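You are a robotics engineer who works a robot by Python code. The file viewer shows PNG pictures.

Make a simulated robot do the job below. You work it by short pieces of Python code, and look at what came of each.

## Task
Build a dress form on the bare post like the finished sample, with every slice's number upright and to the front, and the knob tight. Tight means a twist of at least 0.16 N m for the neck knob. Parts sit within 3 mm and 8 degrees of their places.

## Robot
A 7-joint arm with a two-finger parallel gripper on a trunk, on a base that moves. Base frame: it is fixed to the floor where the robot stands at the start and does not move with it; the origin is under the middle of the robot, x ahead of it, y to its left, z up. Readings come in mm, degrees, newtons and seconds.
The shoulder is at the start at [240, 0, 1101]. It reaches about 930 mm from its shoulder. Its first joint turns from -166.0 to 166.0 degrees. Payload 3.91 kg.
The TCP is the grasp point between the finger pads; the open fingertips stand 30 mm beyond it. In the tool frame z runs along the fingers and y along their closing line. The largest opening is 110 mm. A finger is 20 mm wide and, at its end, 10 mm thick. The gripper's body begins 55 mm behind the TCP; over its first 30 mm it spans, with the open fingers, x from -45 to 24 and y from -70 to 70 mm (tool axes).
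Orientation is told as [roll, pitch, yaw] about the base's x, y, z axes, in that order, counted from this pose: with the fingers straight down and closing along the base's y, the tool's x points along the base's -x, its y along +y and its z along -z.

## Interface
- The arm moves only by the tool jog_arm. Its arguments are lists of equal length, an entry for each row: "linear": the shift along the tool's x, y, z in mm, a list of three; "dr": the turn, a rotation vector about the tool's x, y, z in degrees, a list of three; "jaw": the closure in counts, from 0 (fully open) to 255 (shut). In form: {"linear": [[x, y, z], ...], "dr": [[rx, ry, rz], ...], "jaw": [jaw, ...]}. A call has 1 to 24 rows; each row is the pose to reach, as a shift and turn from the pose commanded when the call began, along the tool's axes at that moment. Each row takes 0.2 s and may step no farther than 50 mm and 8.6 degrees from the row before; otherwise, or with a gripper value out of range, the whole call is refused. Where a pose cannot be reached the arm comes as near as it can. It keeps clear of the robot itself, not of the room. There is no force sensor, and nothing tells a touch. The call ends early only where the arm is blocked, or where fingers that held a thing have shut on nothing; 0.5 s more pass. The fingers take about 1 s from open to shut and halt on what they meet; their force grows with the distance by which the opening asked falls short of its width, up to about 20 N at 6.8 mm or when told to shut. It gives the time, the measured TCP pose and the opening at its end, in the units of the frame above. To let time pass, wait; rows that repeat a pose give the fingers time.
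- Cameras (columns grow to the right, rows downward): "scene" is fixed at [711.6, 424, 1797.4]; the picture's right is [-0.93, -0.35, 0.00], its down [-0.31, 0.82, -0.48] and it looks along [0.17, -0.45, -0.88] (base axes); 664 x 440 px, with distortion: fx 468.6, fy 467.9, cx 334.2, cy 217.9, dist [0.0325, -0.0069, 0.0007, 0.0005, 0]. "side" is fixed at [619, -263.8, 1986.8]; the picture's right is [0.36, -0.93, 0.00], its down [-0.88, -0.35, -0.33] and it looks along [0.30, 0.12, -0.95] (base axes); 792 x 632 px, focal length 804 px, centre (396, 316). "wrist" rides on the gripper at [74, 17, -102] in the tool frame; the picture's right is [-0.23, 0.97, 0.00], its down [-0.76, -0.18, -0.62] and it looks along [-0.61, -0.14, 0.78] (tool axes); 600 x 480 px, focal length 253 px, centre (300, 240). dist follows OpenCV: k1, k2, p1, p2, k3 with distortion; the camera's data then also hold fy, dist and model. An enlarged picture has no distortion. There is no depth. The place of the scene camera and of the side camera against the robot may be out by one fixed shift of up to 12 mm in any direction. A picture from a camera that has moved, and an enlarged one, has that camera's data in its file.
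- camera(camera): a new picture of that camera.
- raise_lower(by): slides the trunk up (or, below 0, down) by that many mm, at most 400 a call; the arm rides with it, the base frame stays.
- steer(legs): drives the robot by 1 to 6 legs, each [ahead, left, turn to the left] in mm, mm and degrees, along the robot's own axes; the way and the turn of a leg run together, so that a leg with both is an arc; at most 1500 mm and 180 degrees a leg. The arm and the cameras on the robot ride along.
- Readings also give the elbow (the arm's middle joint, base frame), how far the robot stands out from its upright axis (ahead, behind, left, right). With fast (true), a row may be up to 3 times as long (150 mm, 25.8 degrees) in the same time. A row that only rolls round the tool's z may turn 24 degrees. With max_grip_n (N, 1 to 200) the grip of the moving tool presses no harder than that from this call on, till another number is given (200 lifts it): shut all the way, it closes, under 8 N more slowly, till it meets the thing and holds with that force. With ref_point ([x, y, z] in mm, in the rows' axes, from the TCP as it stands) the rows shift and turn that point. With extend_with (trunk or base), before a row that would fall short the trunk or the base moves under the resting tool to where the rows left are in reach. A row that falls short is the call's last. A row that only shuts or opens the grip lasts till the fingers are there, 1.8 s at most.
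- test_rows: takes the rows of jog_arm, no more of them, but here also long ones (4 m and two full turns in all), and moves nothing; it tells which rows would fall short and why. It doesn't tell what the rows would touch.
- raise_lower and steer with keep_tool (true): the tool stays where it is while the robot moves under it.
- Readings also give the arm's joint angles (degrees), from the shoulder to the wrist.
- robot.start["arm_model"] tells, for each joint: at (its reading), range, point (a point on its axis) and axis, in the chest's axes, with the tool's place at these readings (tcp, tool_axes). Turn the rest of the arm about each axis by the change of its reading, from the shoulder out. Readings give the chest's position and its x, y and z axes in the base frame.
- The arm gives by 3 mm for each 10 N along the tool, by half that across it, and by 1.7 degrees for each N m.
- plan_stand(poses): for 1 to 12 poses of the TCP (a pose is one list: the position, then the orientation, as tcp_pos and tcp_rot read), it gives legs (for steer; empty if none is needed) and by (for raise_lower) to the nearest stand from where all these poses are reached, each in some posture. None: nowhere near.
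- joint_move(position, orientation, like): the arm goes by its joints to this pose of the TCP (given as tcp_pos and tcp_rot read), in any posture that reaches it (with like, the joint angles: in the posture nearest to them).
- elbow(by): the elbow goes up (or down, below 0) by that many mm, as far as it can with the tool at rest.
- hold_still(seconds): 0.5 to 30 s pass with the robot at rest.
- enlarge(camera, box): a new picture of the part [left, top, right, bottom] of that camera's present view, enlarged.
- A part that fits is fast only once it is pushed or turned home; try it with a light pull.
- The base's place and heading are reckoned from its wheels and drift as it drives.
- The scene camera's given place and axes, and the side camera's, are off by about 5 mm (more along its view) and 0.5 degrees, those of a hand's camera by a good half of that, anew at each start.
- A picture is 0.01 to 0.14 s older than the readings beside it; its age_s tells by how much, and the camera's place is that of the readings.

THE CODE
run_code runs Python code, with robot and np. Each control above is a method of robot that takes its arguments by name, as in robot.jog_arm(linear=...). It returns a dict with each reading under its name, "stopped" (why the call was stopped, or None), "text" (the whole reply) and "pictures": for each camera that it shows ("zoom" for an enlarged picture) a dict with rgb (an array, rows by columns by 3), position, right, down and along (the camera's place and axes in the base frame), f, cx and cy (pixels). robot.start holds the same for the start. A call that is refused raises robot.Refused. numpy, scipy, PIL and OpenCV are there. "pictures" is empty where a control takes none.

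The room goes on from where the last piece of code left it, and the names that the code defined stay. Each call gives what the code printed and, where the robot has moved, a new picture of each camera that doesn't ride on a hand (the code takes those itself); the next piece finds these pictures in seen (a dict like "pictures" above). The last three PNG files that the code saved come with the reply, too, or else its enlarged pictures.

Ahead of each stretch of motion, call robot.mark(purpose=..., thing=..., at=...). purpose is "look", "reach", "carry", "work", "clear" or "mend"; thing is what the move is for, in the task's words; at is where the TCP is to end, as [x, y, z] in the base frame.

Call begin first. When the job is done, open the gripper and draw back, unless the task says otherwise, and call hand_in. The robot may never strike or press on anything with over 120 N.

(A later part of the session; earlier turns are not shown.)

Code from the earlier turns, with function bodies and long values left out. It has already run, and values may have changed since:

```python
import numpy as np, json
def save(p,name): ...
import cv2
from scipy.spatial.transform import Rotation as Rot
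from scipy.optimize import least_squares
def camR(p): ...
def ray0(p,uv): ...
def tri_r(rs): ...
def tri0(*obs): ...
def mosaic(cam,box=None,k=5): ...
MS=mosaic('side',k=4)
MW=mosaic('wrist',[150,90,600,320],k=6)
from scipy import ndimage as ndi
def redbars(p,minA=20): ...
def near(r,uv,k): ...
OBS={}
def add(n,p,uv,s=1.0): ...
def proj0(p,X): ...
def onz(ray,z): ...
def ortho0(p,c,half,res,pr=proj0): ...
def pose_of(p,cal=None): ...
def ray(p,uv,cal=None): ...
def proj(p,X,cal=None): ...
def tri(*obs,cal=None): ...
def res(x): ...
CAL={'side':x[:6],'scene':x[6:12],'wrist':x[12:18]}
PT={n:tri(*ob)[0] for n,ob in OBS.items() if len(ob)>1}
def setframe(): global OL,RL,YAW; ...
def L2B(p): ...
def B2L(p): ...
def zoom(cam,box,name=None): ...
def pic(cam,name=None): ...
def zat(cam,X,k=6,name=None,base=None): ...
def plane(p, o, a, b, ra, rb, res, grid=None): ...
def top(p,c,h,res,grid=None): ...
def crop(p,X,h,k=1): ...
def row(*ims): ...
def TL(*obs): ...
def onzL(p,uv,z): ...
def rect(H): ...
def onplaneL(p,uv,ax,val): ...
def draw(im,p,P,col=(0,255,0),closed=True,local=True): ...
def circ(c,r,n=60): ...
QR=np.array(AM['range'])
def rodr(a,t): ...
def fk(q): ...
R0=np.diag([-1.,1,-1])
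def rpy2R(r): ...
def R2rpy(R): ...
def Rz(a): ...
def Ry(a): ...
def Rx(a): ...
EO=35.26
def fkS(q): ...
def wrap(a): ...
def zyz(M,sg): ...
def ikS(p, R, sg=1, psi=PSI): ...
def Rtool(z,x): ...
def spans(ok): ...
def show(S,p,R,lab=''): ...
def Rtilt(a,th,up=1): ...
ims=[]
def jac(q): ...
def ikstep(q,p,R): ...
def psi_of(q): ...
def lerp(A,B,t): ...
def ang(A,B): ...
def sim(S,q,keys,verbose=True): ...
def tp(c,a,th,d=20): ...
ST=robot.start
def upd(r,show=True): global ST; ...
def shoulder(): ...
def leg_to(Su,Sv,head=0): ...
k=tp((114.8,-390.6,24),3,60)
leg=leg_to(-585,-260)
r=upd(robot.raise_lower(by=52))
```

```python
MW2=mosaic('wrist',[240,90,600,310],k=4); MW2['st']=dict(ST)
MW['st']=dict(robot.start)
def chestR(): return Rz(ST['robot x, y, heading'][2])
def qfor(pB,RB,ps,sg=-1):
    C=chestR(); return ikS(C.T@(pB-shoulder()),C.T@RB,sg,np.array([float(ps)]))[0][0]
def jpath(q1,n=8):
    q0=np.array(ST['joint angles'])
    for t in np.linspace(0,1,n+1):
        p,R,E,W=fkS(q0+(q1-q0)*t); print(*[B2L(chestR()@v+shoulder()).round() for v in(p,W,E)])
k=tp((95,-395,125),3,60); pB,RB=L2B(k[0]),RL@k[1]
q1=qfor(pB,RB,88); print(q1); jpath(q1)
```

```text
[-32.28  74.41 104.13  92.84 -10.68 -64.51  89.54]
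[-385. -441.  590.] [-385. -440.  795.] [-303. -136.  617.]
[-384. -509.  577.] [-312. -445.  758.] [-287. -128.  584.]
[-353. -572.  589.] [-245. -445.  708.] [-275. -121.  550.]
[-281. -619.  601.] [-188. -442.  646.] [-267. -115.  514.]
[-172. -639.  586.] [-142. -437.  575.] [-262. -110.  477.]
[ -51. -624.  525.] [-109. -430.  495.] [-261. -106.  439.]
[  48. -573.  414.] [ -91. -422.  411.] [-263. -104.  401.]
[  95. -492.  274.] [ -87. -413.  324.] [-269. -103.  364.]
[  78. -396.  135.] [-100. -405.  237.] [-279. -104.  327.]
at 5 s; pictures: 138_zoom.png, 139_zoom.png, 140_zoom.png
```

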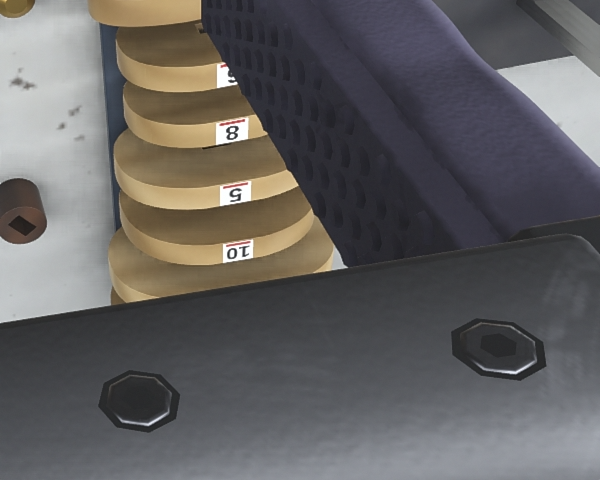

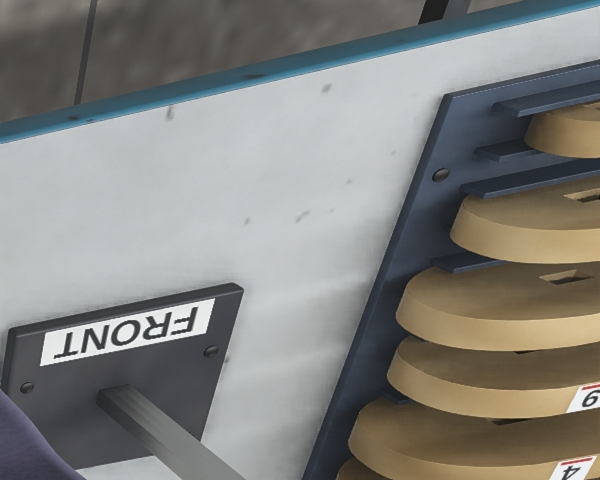

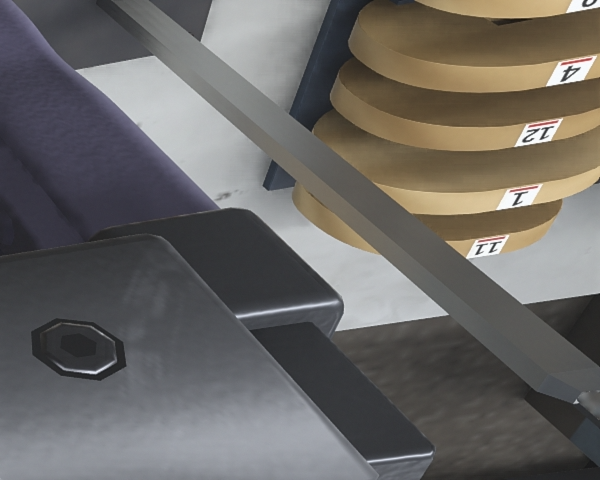

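```python
try:
    r=upd(robot.joint_move(position=pB.tolist(),orientation=R2rpy(RB).tolist(),like=q1.tolist())); CMD=(pB,RB); print(r['text']); print(pB,R2rpy(RB))
    pic('wrist','w.png')
except robot.Refused as e: print('refused',e)
```

```text
t 9.4 stop None tcpL [  76.93 -395.68  134.96] rot [-0.3, 60.0, -171.1] w 110.2 q [-32.5, 73.8, 103.8, 92.8, -10.2, -64.6, 90.1] psi 87 S [-590.23 -257.91  431.46]
t: 9.4
tcp_pos: [1001.0, -414.8, 856.0]
tcp_rot: [-0.3, 60.0, -171.1]
gripper_width: 110.2
joint angles: [-32.5, 73.8, 103.8, 92.8, -10.2, -64.6, 90.1]
elbow: [616.2, -164.1, 1044.1]
trunk travel left (down, up): [-668.0, 15.0]
robot x, y, heading: [83.2, -372.4, 5.8]
stands out: [943.0, 340.0, 340.0, 340.0]
chest position: [223.4, -359.7, 1152.5]
chest axes: [[0.995, 0.0994, 0.0], [-0.0994, 0.995, 0.0], [0.0, 0.0, 1.0]]
[1001.79 -414.95  856.04] [   0.     60.   -170.83]
at 9 s; pictures: scene, side, w.png
```

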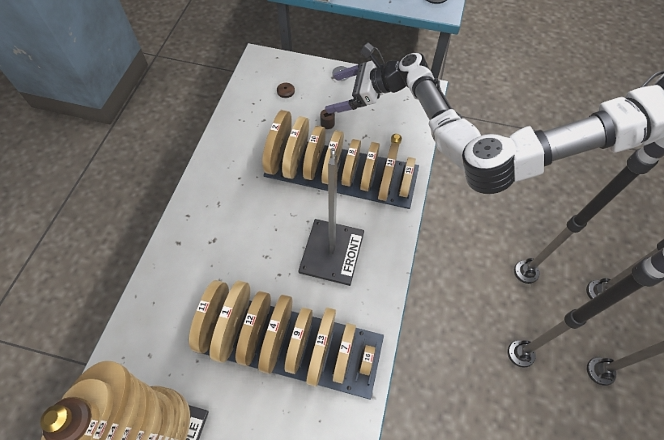

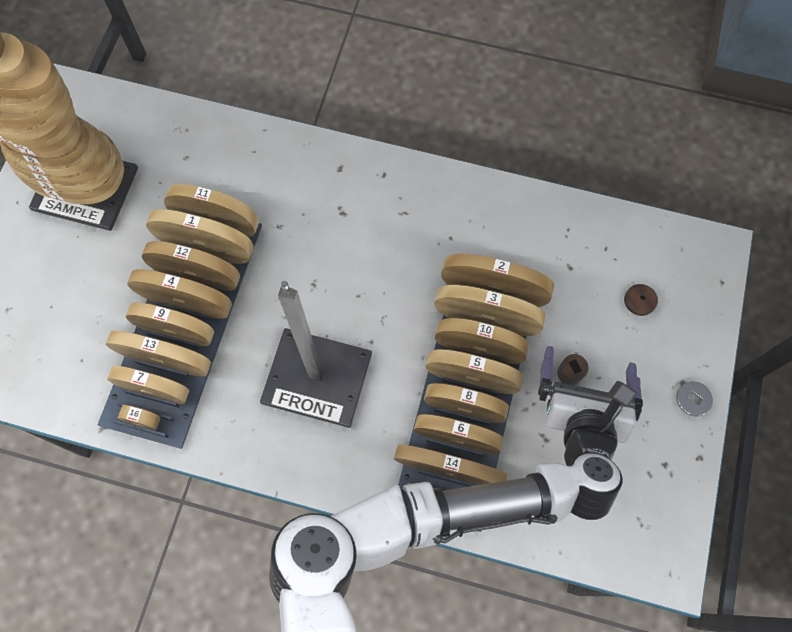

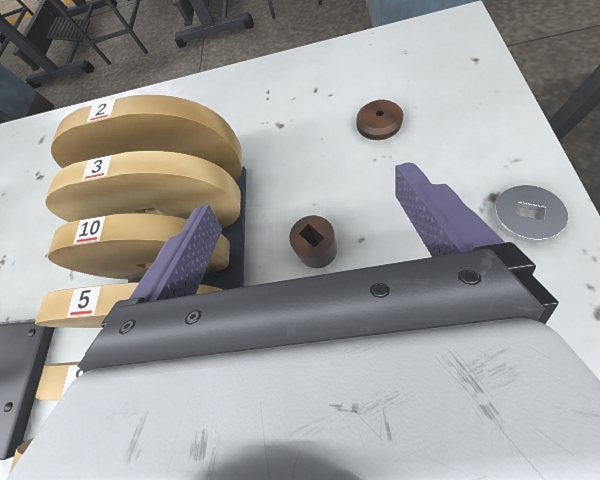

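```python
def meas(): return np.array(ST['tcp_pos']),rpy2R(ST['tcp_rot'])
p,R=meas()
X=p+R@[10,0,-45]
gS=zat('side',X,5,'a.png'); gC=crop(zat('scene',X,5),X+[-20,0,0],210,2); save(gC,'b.png')
MW3=mosaic('wrist',[0,0,600,420],k=3); MW3['st']=dict(ST)
fa=zoom('wrist',[140,190,240,270]);fb=zoom('wrist',[380,150,480,230]); save(row(fa,fb),'c.png')
for P in([10,55,30],[-10,55,30],[10,-55,30],[-10,-55,30]): print(P,proj(gS,p+R@P),proj(gC,p+R@P),proj(fa,p+R@P),proj(fb,p+R@P))
```

```text
[10, 55, 30] [584.04 176.  ] [140.87 319.38] [1536.48 -151.61] [96.48 88.39]
[-10, 55, 30] [563.52 224.18] [176.23 372.43] [1535.88   41.85] [ 95.88 281.85]
[10, -55, 30] [208.31  98.57] [ 56.27 622.37] [404.87  88.24] [-1035.13   328.24]
[-10, -55, 30] [192.08 147.33] [ 94.12 674.17] [487.75 245.44] [-952.25  485.44]
at 9 s; pictures: a.png, b.png, c.png
```

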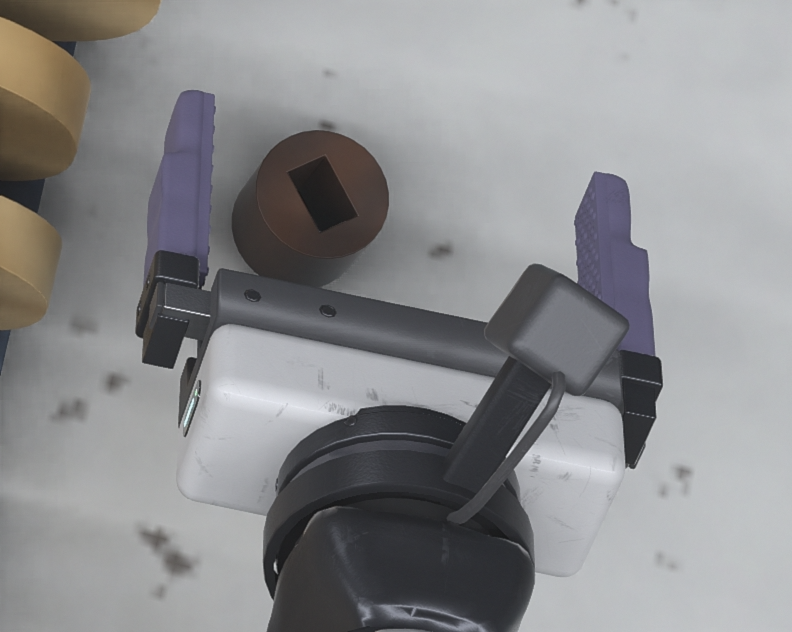

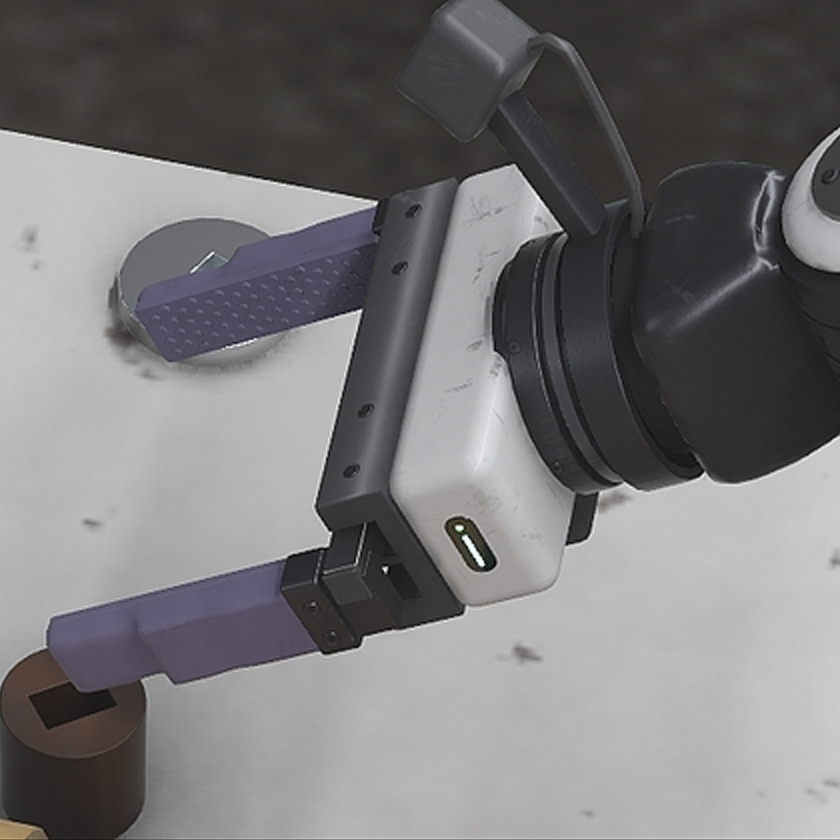

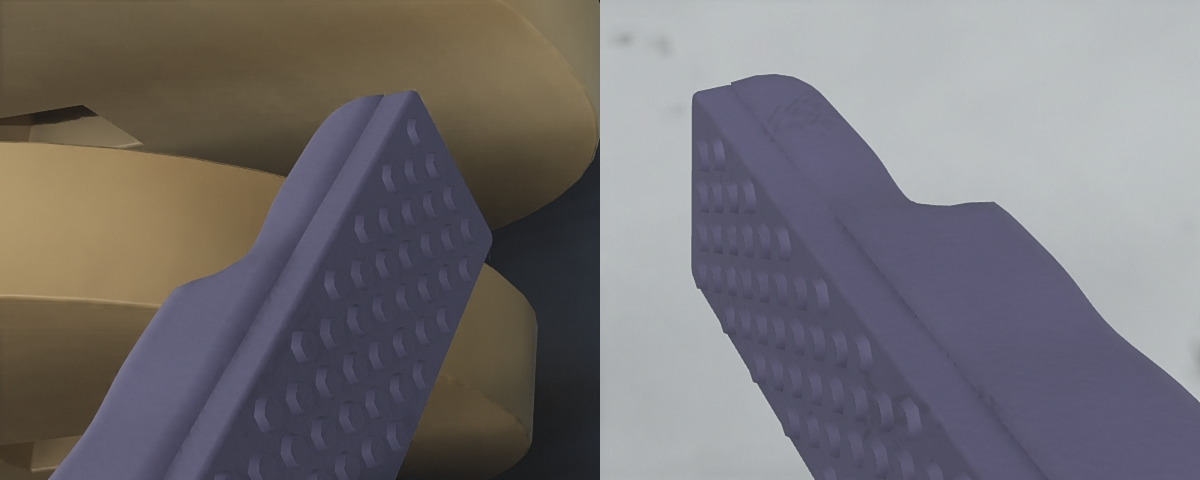

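```python
def blank(): save(np.zeros((8,8,3)),'a.png')
LMK={n:PT[n] for n in PT if n[0]=='r' or n.startswith('sp')}
SPT={n:cv2.cvtColor(ortho0(MS,PT[n],13,0.25,proj),cv2.COLOR_RGB2GRAY) for n in LMK if n.startswith('sp')}
def inview(p,X,m=10):
    o,R=pose_of(p)
    if (X-o)@R[:,2]<30: return False
    u,v=proj(p,X); return m<u<p['rgb'].shape[1]-m and m<v<p['rgb'].shape[0]-m
def matchlm(p,gone=()):
    out=[]; rb=redbars(p,8)
    for n,X in LMK.items():
        if not inview(p,X): continue
        if n[0]=='r':
            if int(n[1:]) in gone or not len(rb): continue
            d=np.linalg.norm(rb[:,:2]-proj(p,X),axis=1); i=d.argmin()
            if d[i]/p['f']*np.linalg.norm(X-p['position'])<9: out.append((n,rb[i,:2]))
        else:
            I=cv2.cvtColor(ortho0(p,X,25,0.25,proj),cv2.COLOR_RGB2GRAY)
            r=cv2.matchTemplate(I,SPT[n],cv2.TM_CCOEFF_NORMED); j=np.unravel_index(r.argmax(),r.shape)
            if r.max()>0.82: out.append((n,proj(p,X+np.array([-(j[0]-48)*.25,-(j[1]-48)*.25,0]))))
    return out
def pnp(p,ms):
    c0=CAL['wrist']
    for it in range(3):
        X=np.array([LMK[n] for n,_ in ms]);U=np.array([u for _,u in ms])
        f=lambda x:np.r_[(proj(p,X,{'wrist':x})-U).ravel(),(x-c0)/[10,10,10,1,1,1]]
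        s=least_squares(f,c0,loss='soft_l1',f_scale=0.5); e=np.linalg.norm(s.fun[:-6].reshape(-1,2),axis=1)
        ms=[m for m,k in zip(ms,e) if k<max(1.0,2.5*np.median(e))]
    return s.x,ms,np.median(e)
for M_ in(MW,MW2,MW3):
    x,ms,e=pnp(M_,matchlm(M_)); M_['x']=x; o,Rr=pose_of(M_,{'wrist':x})
    print(x,len(ms),e,'dpos',o-M_['position'],'drot',np.degrees(Rot.from_matrix(Rr@camR(M_).T).as_rotvec()))
cal=dict(CAL,wrist=MW3['x']); p,R=meas()
def TT(*ob):
    X,r=tri(*ob,cal=cal); return (X-p)@R,r
print('L top',TT((gS,(214,95)),(gC,(50,618)),(fa,(414,88))))
print('R top',TT((gS,(594,171)),(gC,(135,312)),(fb,(92,92))))
print('R bot',TT((gS,(574,219)),(gC,(168,363)),(fb,(92,281))))
print('bolt1',TT((gS,(252,295)),(gC,(351,470))));print('bolt2',TT((gS,(327,311)),(gC,(365,410))))
print('rail corner',TT((gS,(219,269)),(gC,(316,508))))
print('cam',(pose_of(MW3,cal)[0]-p)@R)
print('cam corner',TT((gS,(485,333)),(gC,(468,141))),TT((gS,(532,264)),(gC,(437,12))))
def ont(pp,uv,ax,val):
    o,d=ray(pp,uv,cal);o=(o-p)@R;d=d@R;return o+d*(val-o[ax])/d[ax]
for uv in((470,607),(555,590),(562,510),(478,470),(395,497),(462,612),(385,630),(332,653),(352,648),(176,683),(140,598),(78,692),(585,540)): print(uv,ont(gC,uv,1,-55),ont(gC,uv,1,-67))
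for uv in((175,74),(225,100),(310,200),(394,203),(510,328),(599,402)): print(uv,ont(fb,uv,0,7))
blank()
```

```text
[-0.16  0.17 -0.66  0.02 -0.11 -0.1 ] 14 0.0693461050683083 dpos [-0.3  -0.1   0.62] drot [-0.14  0.05  0.01]
[-3.92  3.01  2.15  0.04  0.09 -0.31] 11 0.12671391317556616 dpos [ 3.15 -4.37  0.2 ] drot [-0.12  0.06  0.3 ]
[ 1.85 -1.62 -3.29 -0.06 -0.17 -0.31] 9 0.18458157538574066 dpos [ 0.45 -2.52  3.21] drot [ 0.05 -0.01  0.36]
L top (array([ 10.52, -53.44,  31.87]), [0.27, 0.11, 0.18])
R top (array([10.84, 57.77, 32.09]), [0.05, 0.1, 0.13])
R bot (array([-9.01, 58.01, 32.37]), [0.23, 0.42, 0.2])
bolt1 (array([ 24.34, -43.35, -62.06]), [0.01, 0.01])
bolt2 (array([ 24.26, -22.72, -61.94]), [0.12, 0.12])
rail corner (array([ 23.1 , -52.38, -53.36]), [0.02, 0.02])
cam [  75.64   19.8  -102.91]
cam corner (array([  71.51,    5.87, -108.  ]), [0.44, 0.44]) (array([ 106.95,    7.38, -117.09]), [0.14, 0.14])
(470, 607) [-17.47 -55.   -77.02] [ -6.71 -67.   -84.49]
(555, 590) [ -18.5  -55.  -100.3] [  -7.73  -67.   -107.43]
(562, 510) [   5.88  -55.   -113.58] [  16.3   -67.   -120.52]
(478, 470) [ 24.32 -55.   -99.53] [  34.47  -67.   -106.67]
(395, 497) [ 22.55 -55.   -75.81] [ 32.73 -67.   -83.3 ]
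(462, 612) [-18.47 -55.   -74.28] [ -7.69 -67.   -81.79]
(385, 630) [-18.37 -55.   -52.31] [ -7.59 -67.   -60.14]
(332, 653) [-21.77 -55.   -35.14] [-10.95 -67.   -43.22]
(352, 648) [-21.68 -55.   -41.04] [-10.86 -67.   -49.03]
(176, 683) [-19.47 -55.    10.26] [ -8.67 -67.     1.51]
(140, 598) [ 11.12 -55.     3.96] [ 21.47 -67.    -4.69]
(78, 692) [-14.66 -55.    37.7 ] [ -3.94 -67.    28.55]
(585, 540) [  -5.08  -55.   -114.76] [   5.5   -67.   -121.67]
(175, 74) [ 7.   68.02 40.47]
(225, 100) [ 7.   70.1  32.99]
(310, 200) [ 7.   69.75 12.42]
(394, 203) [ 7.   75.02  9.48]
(510, 328) [ 7.   74.59 -9.87]
(599, 402) [  7.    75.43 -19.56]
at 9 s; pictures: a.png
```

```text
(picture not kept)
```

```python
p,R=meas()
ptrue=p+R@[0.7,2.2,1.8]
camtrue=pose_of(MW3,{'wrist':MW3['x']})
G={'yaw':0.3}; G['t']=ptrue-Rz(0.3)@p
Rtrue=Rz(0.3)@R
HE=((camtrue[0]-ptrue)@Rtrue, Rtrue.T@camtrue[1]); print('hand-eye',HE[0])
for M_ in (MW,MW2,MW3): print((M_['position']-M_['st']['tcp_pos'])@rpy2R(M_['st']['tcp_rot']))
def rep2L(P): return B2L(Rz(G['yaw'])@P[0]+G['t']),RL.T@Rz(G['yaw'])@P[1]
def L2rep(P): return Rz(-G['yaw'])@(L2B(P[0])-G['t']),Rz(-G['yaw'])@RL@P[1]
def cur(): return rep2L(CMD)
def jawc(w): return int(np.clip(round(255*(1-w/110)),0,255))
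JAW=0
def K(P,v=230,b=0,w=None,om=40): return dict(p=np.array(P[0],float),R=P[1],v=v,b=b,w=w,om=om)
def plan(keys,start=None,acc=0.45):
    P=[start or cur()]+[(k['p'],k['R']) for k in keys]; n=len(keys)
    Ls=[max(np.linalg.norm(P[i+1][0]-P[i][0]),1e-6) for i in range(n)]
    D=[(P[0],0)]
    for i in range(n):
        t0=min(0.5,keys[i-1]['b']/Ls[i]) if i else 0; t1=1-min(0.5,keys[i]['b']/Ls[i]) if i<n-1 else 1
        if t1>t0:
            for t in np.linspace(t0,t1,41)[1:]: D.append((lerp(P[i],P[i+1],t),i))
        if t1<1:
            A=lerp(P[i],P[i+1],t1);C=lerp(P[i+1],P[i+2],min(0.5,keys[i]['b']/Ls[i+1]))
            for t in np.linspace(0,1,31)[1:]: D.append((lerp(lerp(A,P[i+1],t),lerp(P[i+1],C,t),t),i if t<0.5 else i+1))
    ds=np.array([max(np.linalg.norm(b[0][0]-a[0][0]),ang(a[0][1],b[0][1])*230/keys[b[1]]['om'],1e-6) for a,b in zip(D,D[1:])])
    v=np.array([0]+[keys[d[1]]['v'] for d in D[1:]],float); v[-1]=0; a_=230/acc
    for i in range(1,len(v)): v[i]=min(v[i],np.sqrt(v[i-1]**2+2*a_*ds[i-1]))
    for i in range(len(v)-2,-1,-1): v[i]=min(v[i],np.sqrt(v[i+1]**2+2*a_*ds[i]))
    T=np.r_[0,np.cumsum(2*ds/(v[1:]+v[:-1]))]; N=int(np.ceil(T[-1]/0.2)); out=[];j=JAW
    for t in np.linspace(0,T[-1],N+1)[1:]:
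        i=min(np.searchsorted(T,t,side='right')-1,len(D)-2); Q=lerp(D[i][0],D[i+1][0],min(1,(t-T[i])/(T[i+1]-T[i])))
        for k in keys[:D[i+1][1]+1]:
            if k['w'] is not None: j=jawc(k['w'])
        out.append((Q,j))
    return out
def rel(rows):
    c=cur()
    return dict(linear=[((Q[0]-c[0])@c[1]).tolist() for Q,_ in rows],dr=[np.degrees(Rot.from_matrix(c[1].T@Q[1]).as_rotvec()).tolist() for Q,_ in rows],jaw=[int(j) for _,j in rows])
def err():
    m=rep2L(meas());c=cur(); return m[0]-c[0],np.degrees(Rot.from_matrix(m[1]@c[1].T).as_rotvec())
class Stop(Exception): pass
def run(rows,**kw):
    global CMD,JAW
    for i in range(0,len(rows),24):
        ch=rows[i:i+24]; r=upd(robot.jog_arm(**rel(ch),**kw),False); CMD=L2rep(ch[-1][0]); JAW=ch[-1][1]
        e=err(); print('n',len(ch),'t',r['t'],'cmd',cur()[0],'err',e[0],e[1],'w',r['gripper_width'],'q',np.round(r['joint angles']),'psi %.0f'%psi_of(r['joint angles']),'Sz %.0f'%B2L(shoulder())[2])
        if r['stopped'] or 'short' in r['text']: print(r['text']); raise Stop(r['stopped'])
    return r
def go(*keys,then=None,**kw):
    rows=plan(list(keys))
    if then is not None: rows.append((rows[-1][0],jawc(then)))
    return run(rows,**kw)
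def grip(w,**kw): return run([(cur(),jawc(w))],**kw)
def test(*keys):
    rows=plan(list(keys)); idx=np.unique(np.linspace(0,len(rows)-1,24).round().astype(int))
    print(len(rows),'rows:',robot.test_rows(**rel([rows[i] for i in idx]))['text'])
def mark(pu,th,P): robot.mark(purpose=pu,thing=th,at=[round(float(v),1) for v in L2rep(P)[0]])
SL=np.array([114.8,-390.6,24]); g=tp(SL,0,55)
ks=[K(tp(SL+[-3,0,40],0,55),150,20,62),K(g,80)]
test(*ks,K(tp(SL+[0,0,150],0,55)),K(tp((0,0,450),51,55)),K(tp((0,0,38),51,55)))
mark('reach','brown sleeve (foot of the form)',g)
go(*ks)
X=L2B(SL); a=crop(zat('side',X),X,200,1.5); b=pic('wrist'); save(row(a,b),'a.png')
```

```text
hand-eye [  74.89   17.32 -104.79]
[  74.9    16.98 -103.47]
[  73.47   17.08 -104.3 ]
[  72.83   17.25 -101.34]
30 rows: every row is in reach
n 6 t 11.0 cmd [  98.42 -390.6    35.47] err [ 1.    1.18 -1.11] [-0.11  0.1  -0.04] w 62.5 q [-30.  68. 107.  78. -10. -51.  92.] psi 88 Sz 431
at 11 s; pictures: scene, side, a.png
```

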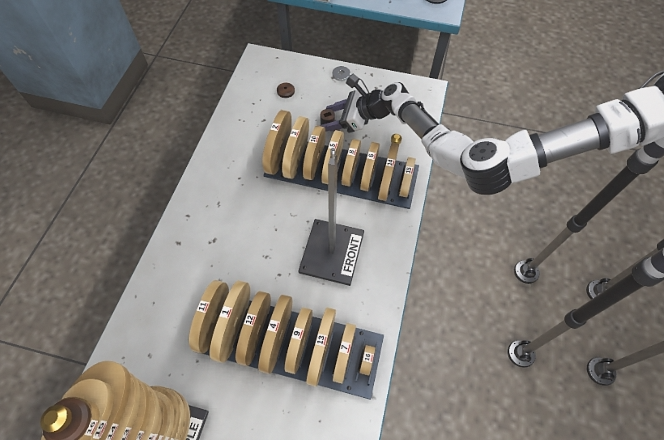

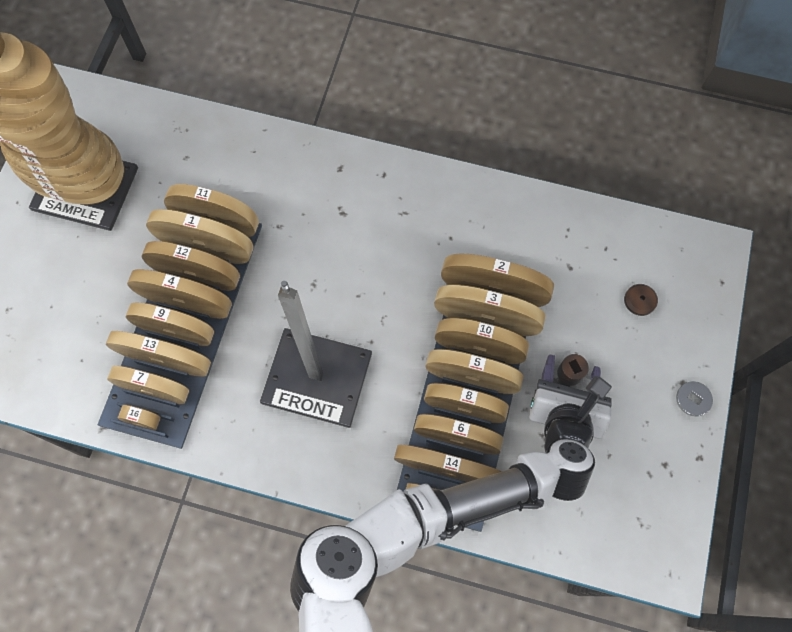

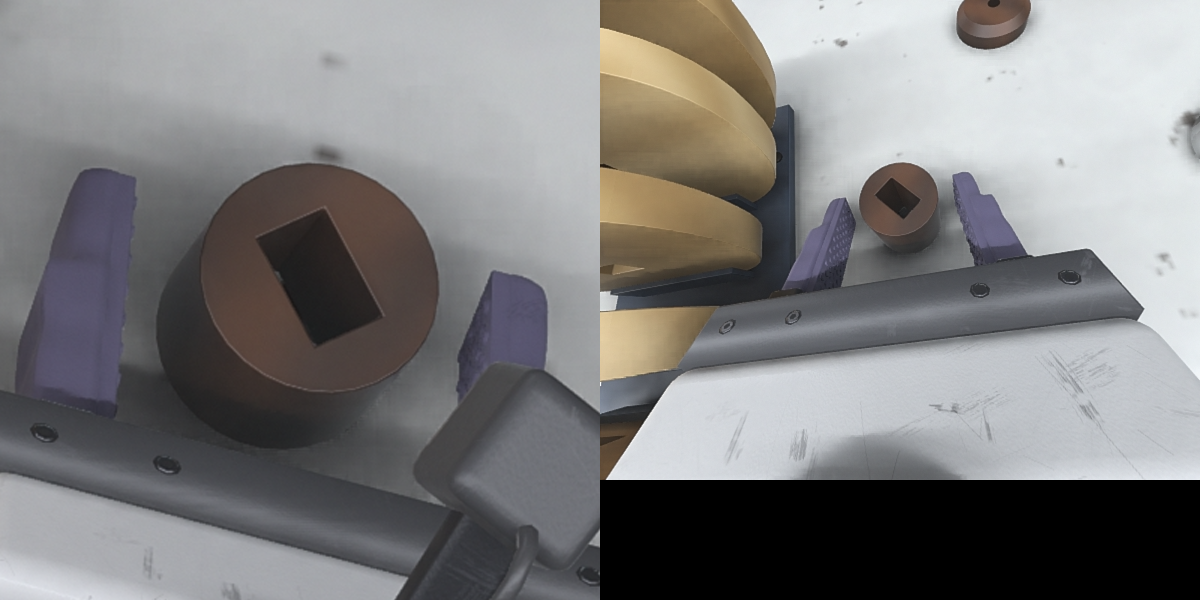

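```python
grip(0)
mark('carry','brown sleeve (foot of the form)',tp((0,0,38.5),51.1,55))
go(K(tp(SL+[-3,0,140],0,55),b=80),K(tp((0,-80,458),51.1,55),b=60),K(tp((0,0,449),51.1,55),150))
def look(c,hs=160,hc=110,k=(2,3)):
    X=L2B(c); return crop(zat('side',X),X,hs,k[0]),crop(zat('scene',X),X,hc,k[1])
a,b=look((0,0,450),160,160,(2,2)); save(row(a,b),'a.png'); pic('wrist','w.png')
```

```text
n 1 t 12.2 cmd [  98.42 -390.6    35.47] err [-1.06  1.69 -1.51] [-0.11  0.1  -0.04] w 41.0 q [-30.  68. 107.  78. -10. -51.  92.] psi 88 Sz 431
n 17 t 16.1 cmd [-10.29 -12.75 460.47] err [ 0.5   1.09 -1.21] [-0.15 -0.03 -0.14] w 41.0 q [-66.  99.  76. 102. -46. -96. 100.] psi 88 Sz 432
at 16 s; pictures: scene, side, a.png, w.png
```

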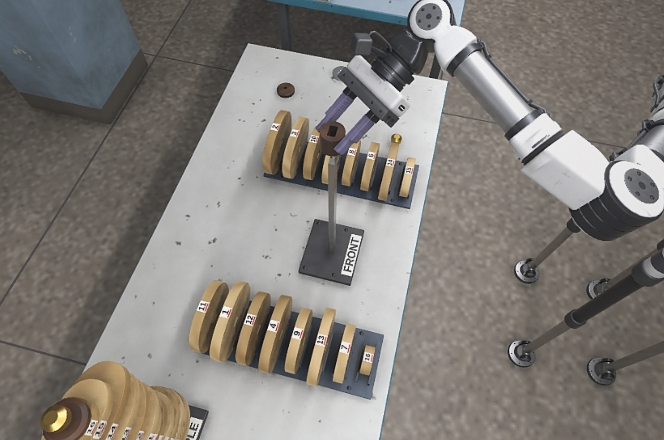

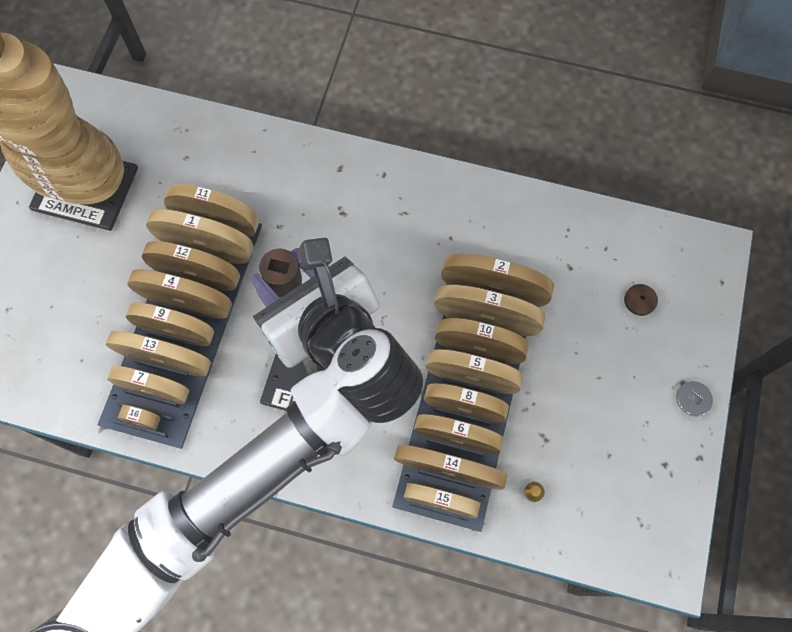

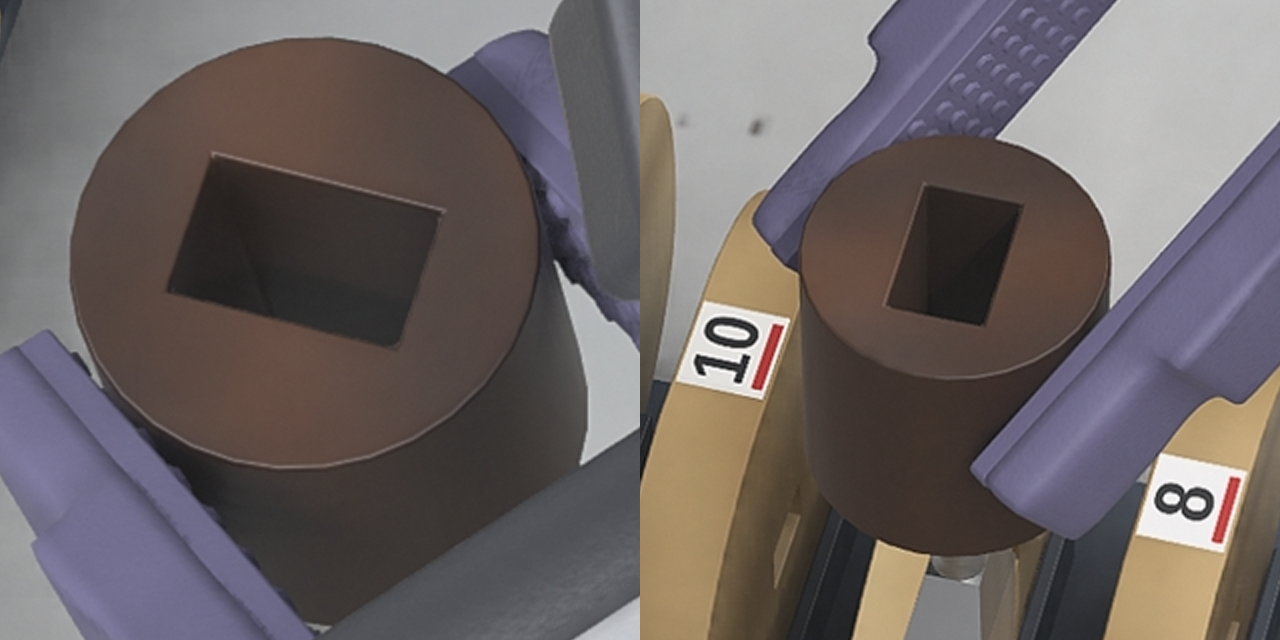

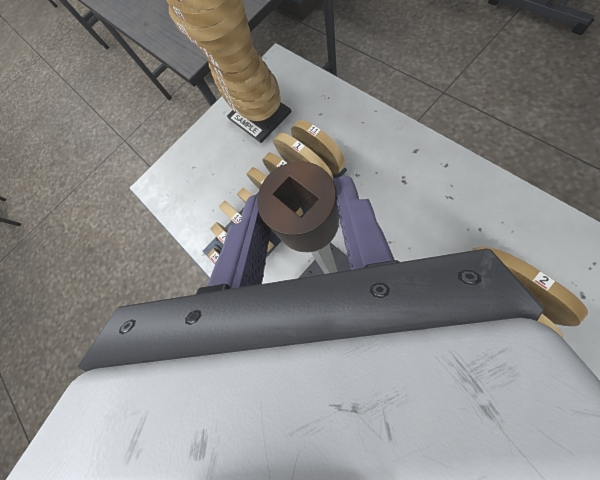

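```python
def seg(a,b,n):
    a=np.array(a,float);b=np.array(b,float);t=(np.arange(n)+.5)/n; return a+(b-a)*t[:,None],np.tile((b-a)/np.linalg.norm(b-a),(n,1))
def cat(*m): return np.vstack([x[0] for x in m]),np.vstack([x[1] for x in m])
def m_rect(h=6.75,w=10.75,z=0,c=0.8): return cat(seg((h,-w+c,z),(h,w-c,z),16),seg((-h,-w+c,z),(-h,w-c,z),16),seg((-h+c,w,z),(h-c,w,z),12),seg((-h+c,-w,z),(h-c,-w,z),12))
def m_circ(r,z=0,a0=0,a1=360,n=60):
    t=np.radians(np.linspace(a0,a1,n,endpoint=False)); return np.stack([r*np.cos(t),r*np.sin(t),0*t+z],1),np.stack([-np.sin(t),np.cos(t),0*t],1)
def xf(x,P): return P@Rot.from_rotvec(np.radians(x[3:6])).as_matrix().T+x[:3]
def edges(p,P,P2,rng):
    if 'sm' not in p or p['sm'].shape!=p['rgb'].shape: p['sm']=cv2.GaussianBlur(np.sqrt(np.asarray(p['rgb']).astype(np.float32))*16,(0,0),max(0.8,p['f']/6000))
    u=proj(p,L2B(P));t=proj(p,L2B(P2))-u;t/=np.linalg.norm(t,axis=1)[:,None];nr=np.stack([-t[:,1],t[:,0]],1)
    sc=p['f']/np.linalg.norm(L2B(P.mean(0))-p['position']); s=np.arange(-rng*sc-1,rng*sc+1.01,0.25)
    q=(u[:,None]+nr[:,None]*s[None,:,None]-0.5).astype(np.float32)
    pr=cv2.remap(p['sm'],q[...,0],q[...,1],cv2.INTER_CUBIC,borderMode=cv2.BORDER_REPLICATE)
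    g=np.linalg.norm(pr[:,8:]-pr[:,:-8],axis=2); s=s[4:-4]; j=g.argmax(1)
    ok=(j>0)&(j<len(s)-1)&(g.max(1)>2.0)&(u.min(1)>3)&(u[:,0]<p['rgb'].shape[1]-3)&(u[:,1]<p['rgb'].shape[0]-3)
    return u+nr*s[j][:,None],nr/sc,ok
def fit(views,x0,rngs=(2.5,1.5,0.8,0.5,0.4),prior=(20,20,20,2,2,5),tf=None):
    x=np.array(x0,float);x0=x.copy();tf=tf or xf
    for rng in rngs:
        E=[edges(p,tf(x,m[0]),tf(x,m[0]+0.1*m[1]),rng) for p,m in views]
        def f(x): return np.concatenate([(((proj(p,L2B(tf(x,m[0])))-e[0])*e[1]).sum(1))[e[2]]/0.1 for (p,m),e in zip(views,E)]+[(x-x0)/prior])
        s=least_squares(f,x,loss='cauchy',f_scale=max(1,rng*2));x=s.x
    r=s.fun[:-len(x)]*0.1; print('fit',x,'inl %.2f med %.3f'%((np.abs(r)<0.2).sum()/sum(len(m[0]) for _,m in views),np.median(np.abs(r))))
    return x
def dots(p,P,col=(0,255,0),im=None):
    im=np.array(p['rgb']) if im is None else im
    for u in proj(p,L2B(P)): cv2.circle(im,(int(u[0]),int(u[1])),1,col,-1)
    return im
H=[TL((a,u),(b,v))[0] for u,v in(((211,153),(245,305)),((166,292),(346,326)),((398,349),(382,203)),((445,211),(284,183)))]; print(rect(H))
mt=cat(m_rect(),m_circ(20.6)); mb=cat(mt,m_circ(20.6,-40,60,150,25))
x=fit([(a,mt),(b,mb)],np.r_[rect(H)[0],0,0,0],(1.5,0.8,0.5,0.4)); print('bottom',xf(x,np.array([[0,0,-40.]])))
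save(cv2.resize(row(dots(a,xf(x,mt[0])),dots(b,xf(x,mb[0]))),None,fx=.8,fy=.8,interpolation=cv2.INTER_AREA),'a.png')
X=L2B([219,488.2,40]); q=zat('wrist',X); save(np.clip(255*(q['rgb']/255.)**0.6,0,255),'b.png')
```

```text
(array([  0.98,  -0.03, 463.82]), np.float64(21.511975447838022), np.float64(13.66328003051881), np.float64(90.92850349110788), np.float64(90.5070814492766))
fit [  0.9    0.07 463.78  -0.66  -0.41   0.05] inl 0.85 med 0.078
bottom [[  1.19  -0.4  423.79]]
at 16 s; pictures: a.png, b.png
```

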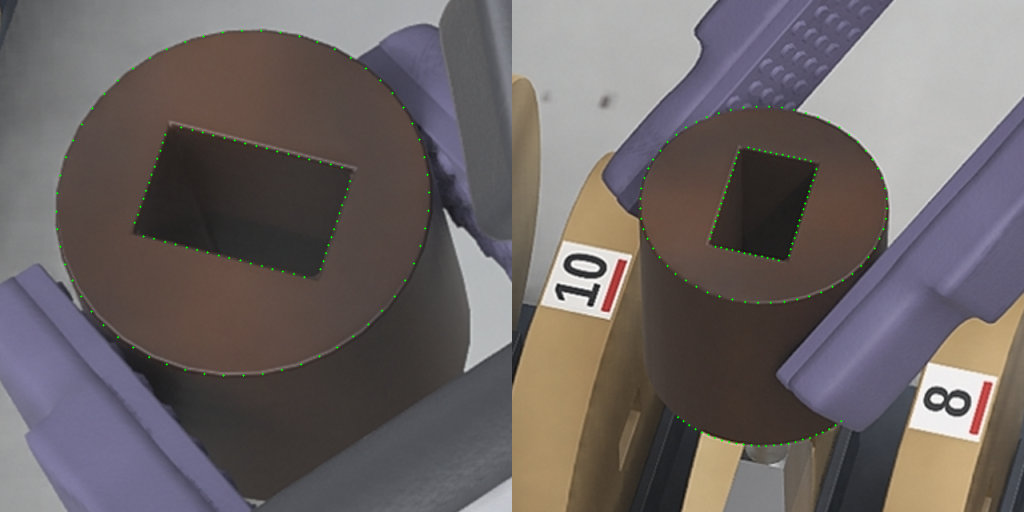

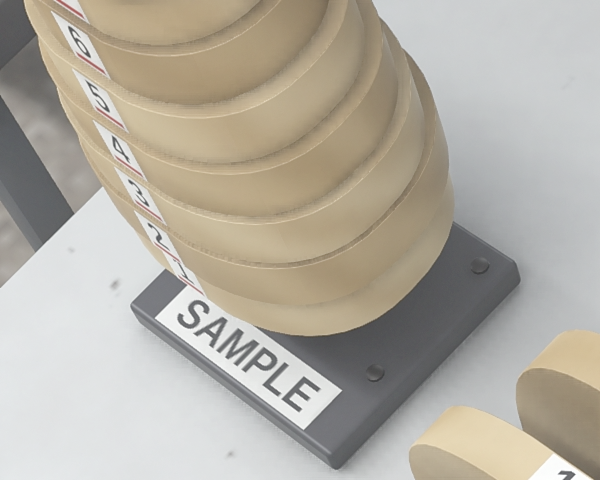

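```python
def corrected(x,tgt,gain=1.0):
    # tool pose that brings the fitted object frame x to position tgt, level and square
    c=cur(); Rc=Rot.from_rotvec(-gain*np.radians(x[3:6])).as_matrix()
    return np.array(tgt,float)+Rc@(c[0]-x[:3]),Rc@c[1]
xs=x.copy(); xs[:2]=[1.0,-0.15]
go(K(corrected(xs,(0,0,454),0.5),60,3),K(corrected(xs,(0,0,410),0.5),60),K(corrected(xs,(0,0,75),0.5),180),K(corrected(xs,(0,0,55.3),0.5),50))
a,b=look((0,0,40),130,130,(2,2)); x=fit([(a,mt),(b,mt)],[0,0,55,0,0,0]); save(row(a,b,pic('wrist')),'a.png')
X=L2B([219,488.2,40]); q=zat('wrist',X); save(np.clip(255*(q['rgb']/255.)**0.6,0,255),'b.png')
```

```text
n 18 t 20.1 cmd [-11.3  -12.58  51.96] err [-0.4   1.82 -1.59] [ 0.16 -0.24 -0.04] w 41.0 q [-64.  70. 111.  91. -11. -76.  77.] psi 89 Sz 432
fit [ 0.37 -0.79 56.86 -1.15  0.69  2.09] inl 0.47 med 0.090
at 20 s; pictures: scene, side, a.png, b.png
```

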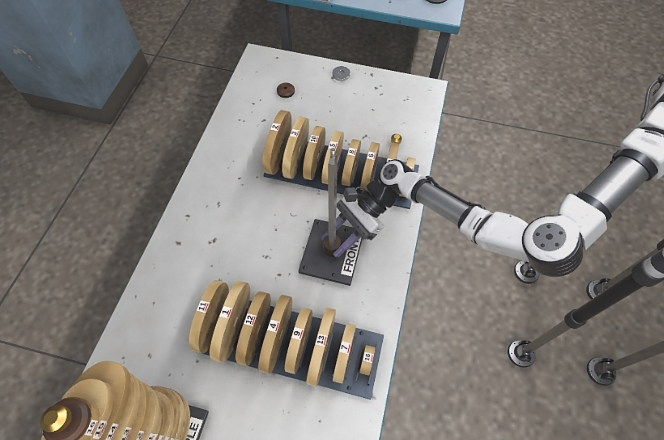

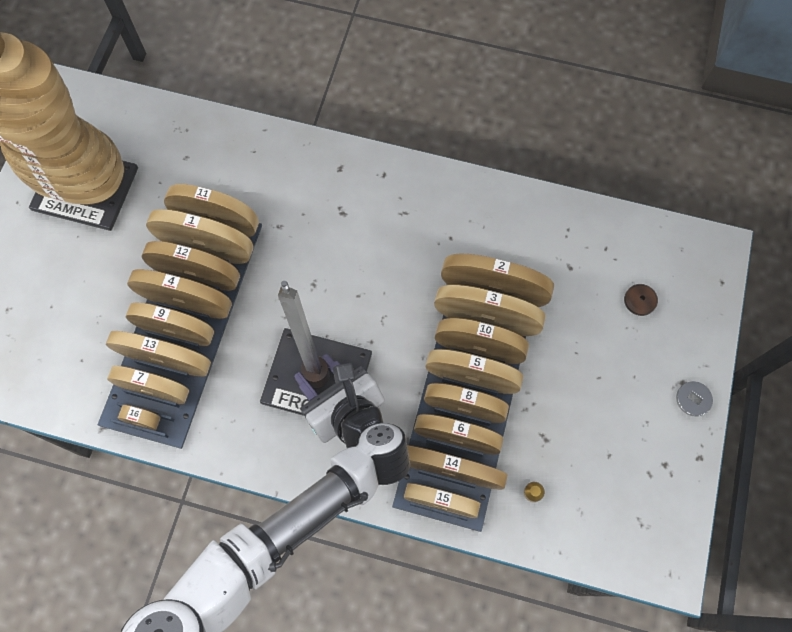

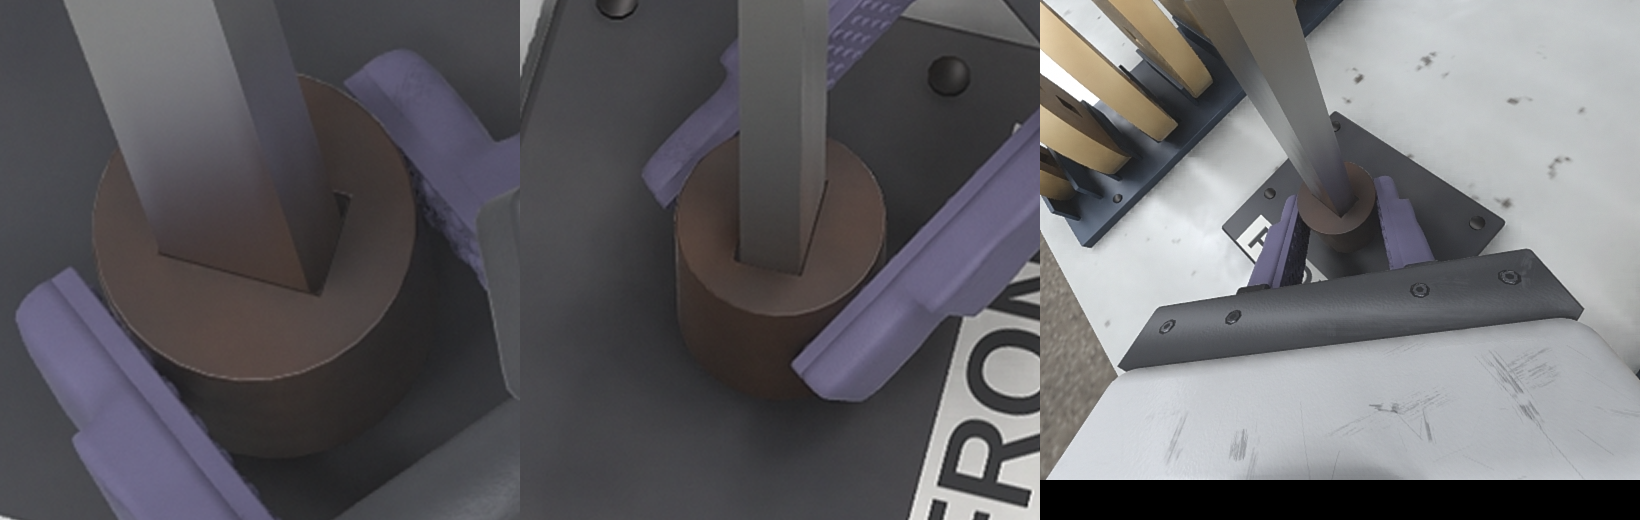

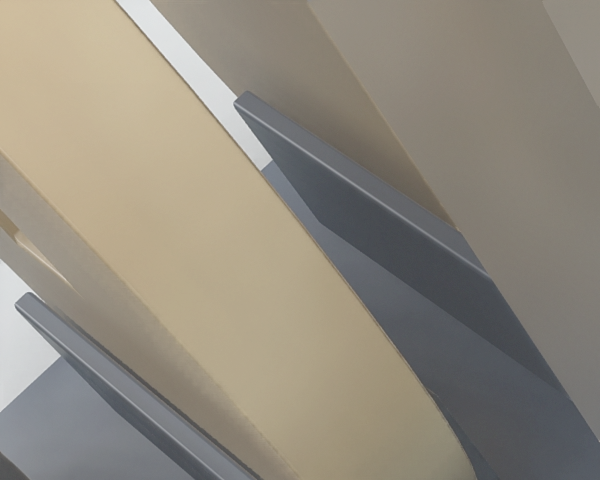

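```python
# more table landmarks from the side mosaic
TO=plane(MS,(0,0,0),(0,-1,0),(1,0,0),(-640,640),(-190,440),0.5); g_=cv2.cvtColor(TO,cv2.COLOR_RGB2GRAY).astype(np.float32)
dog=cv2.GaussianBlur(g_,(0,0),14)-cv2.GaussianBlur(g_,(0,0),3)
obj=((TO.max(2).astype(int)-TO.min(2)>22)|(g_<135)).astype(np.uint8); obj=cv2.dilate(cv2.morphologyEx(obj,cv2.MORPH_OPEN,np.ones((25,25))),np.ones((61,61)))
pk=(dog==ndi.maximum_filter(dog,41))&(dog>7)&(obj==0); i=100
for yy,xx in zip(*np.nonzero(pk)):
    X=L2B([440-(yy+.5)*.5,640-(xx+.5)*.5,0])
    if min(np.linalg.norm(X-v) for v in LMK.values())>14:
        n='sp%d'%i;i+=1;LMK[n]=X;SPT[n]=cv2.cvtColor(ortho0(MS,X,13,0.25,proj),cv2.COLOR_RGB2GRAY)
print(len(LMK))
GONE=set()
def wpose(p,P=None):
    # give a wrist picture the camera pose that follows from tool pose P (local frame)
    P=P or cur(); o=L2B(P[0]+P[1]@HE[0]);Rw=RL@P[1]@HE[1]; c=CAL['wrist']
    p['R0']=Rw@Rot.from_rotvec(np.radians(c[3:])).as_matrix().T; p['position']=o-p['R0']@c[:3]; return p
def locate(box=[0,0,600,330],k=2):
    M_=wpose(mosaic('wrist',box,k)); x,ms,e=pnp(M_,matchlm(M_,GONE)); o,Rw=pose_of(M_,{'wrist':x})
    Rt=RL.T@Rw@HE[1].T; pt=B2L(o)-Rt@HE[0]; c=cur()
    print('locate n',len(ms),'e %.2f'%e,'true-cmd',pt-c[0],np.degrees(Rot.from_matrix(Rt@c[1].T).as_rotvec()))
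    return (pt,Rt),wpose(M_,(pt,Rt))
def dp(c,a,th=50): R=Rtilt(a,th); return np.array(c,float)-R@[-10,0,30],R
DI=np.array([124.3,-589.1,0])
c=cur(); mark('clear','brown sleeve (foot of the form)',(c[0]-70*c[1][:,2],c[1]))
grip(72)
mark('reach','steel disc',dp(DI+[0,0,1],-15))
go(K((c[0]-50*c[1][:,2]+[0,0,15],c[1]),150,25),K(tp((-35,-80,195),40,55),b=70),K(dp((95,-510,170),-12),b=80),K(dp(DI+[-3,1,28],-15),150))
P,M_=locate(); save(pic('wrist'),'a.png')
```

```text
98
n 1 t 21.3 cmd [-11.3  -12.58  51.96] err [ 0.58 -2.31 -0.79] [ 0.16 -0.24 -0.04] w 71.7 q [-64.  70. 111.  92. -11. -77.  77.] psi 89 Sz 432
n 21 t 25.9 cmd [ 105.31 -583.82   54.94] err [ 0.14 -0.95  0.22] [ 0.12 -0.03 -0.02] w 71.7 q [ -5.  70.  99.  60. -26. -44. 108.] psi 87 Sz 432
locate n 8 e 0.33 true-cmd [-0.69 -0.4   0.97] [0.18 0.05 0.12]
at 26 s; pictures: scene, side, a.png
```

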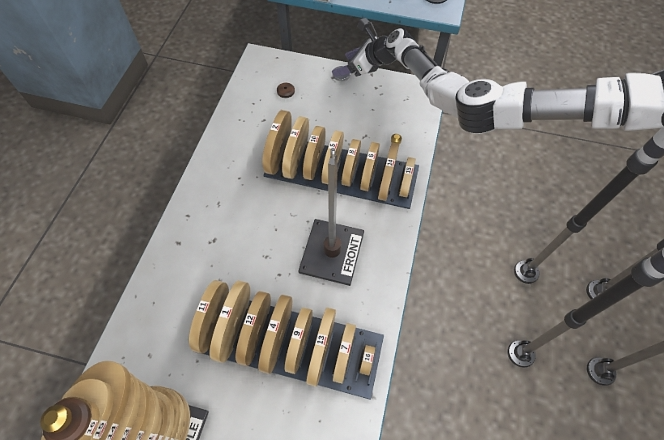

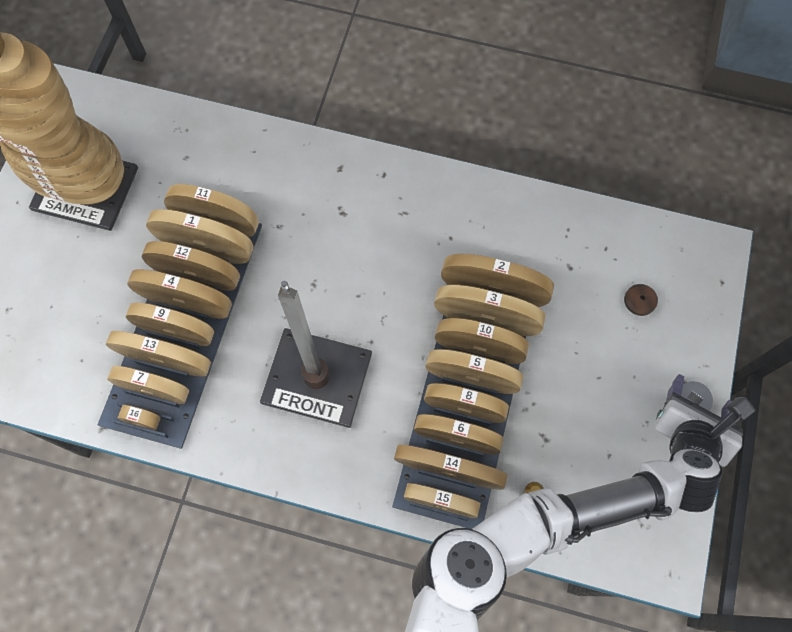

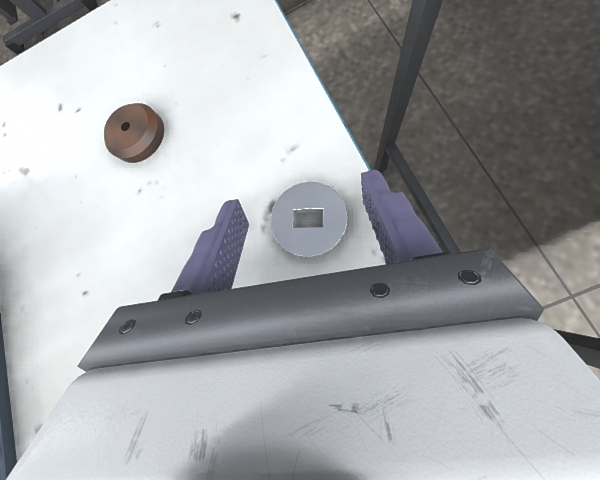

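```python
go(K(dp(DI+[0.7,0.4,-0.2],-15),50),then=0)
if 50<ST['gripper_width']<57:
    mark('carry','steel disc',dp((0,0,55),10.4))
    go(K(dp(DI+[0,3,30],-15),100,10),K(dp((115,-560,170),-13),b=90),K(dp((-3,-80,440),10.4),b=60),K(dp((-0.5,0,426),10.4),150))
    a,b=look((0,0,430),190,160,(1.6,1.9)); md=cat(m_rect(),m_circ(27.5))
    x=fit([(a,md),(b,md)],[0,0,433,0,0,0],(4,2.5,1.5,0.8,0.5),(20,20,20,5,5,5))
    save(row(dots(a,xf(x,md[0])),dots(b,xf(x,md[0]))),'a.png')
pic('wrist','w.png')
```

```text
n 5 t 28.2 cmd [ 109.01 -584.42   26.74] err [-1.41 -0.97 -0.58] [ 0.12 -0.03 -0.02] w 55.1 q [ -3.  68.  99.  55. -25. -41. 107.] psi 87 Sz 432
n 21 t 32.9 cmd [-16.78  -2.99 452.94] err [-1.13 -0.6  -0.78] [-0.05 -0.11 -0.25] w 55.1 q [-81.  95.  71. 104. -70. -66. 142.] psi 82 Sz 432
fit [ -0.4   -0.87 431.48  -0.25  -1.03   0.51] inl 0.52 med 0.123
at 33 s; pictures: scene, side, a.png, w.png
```

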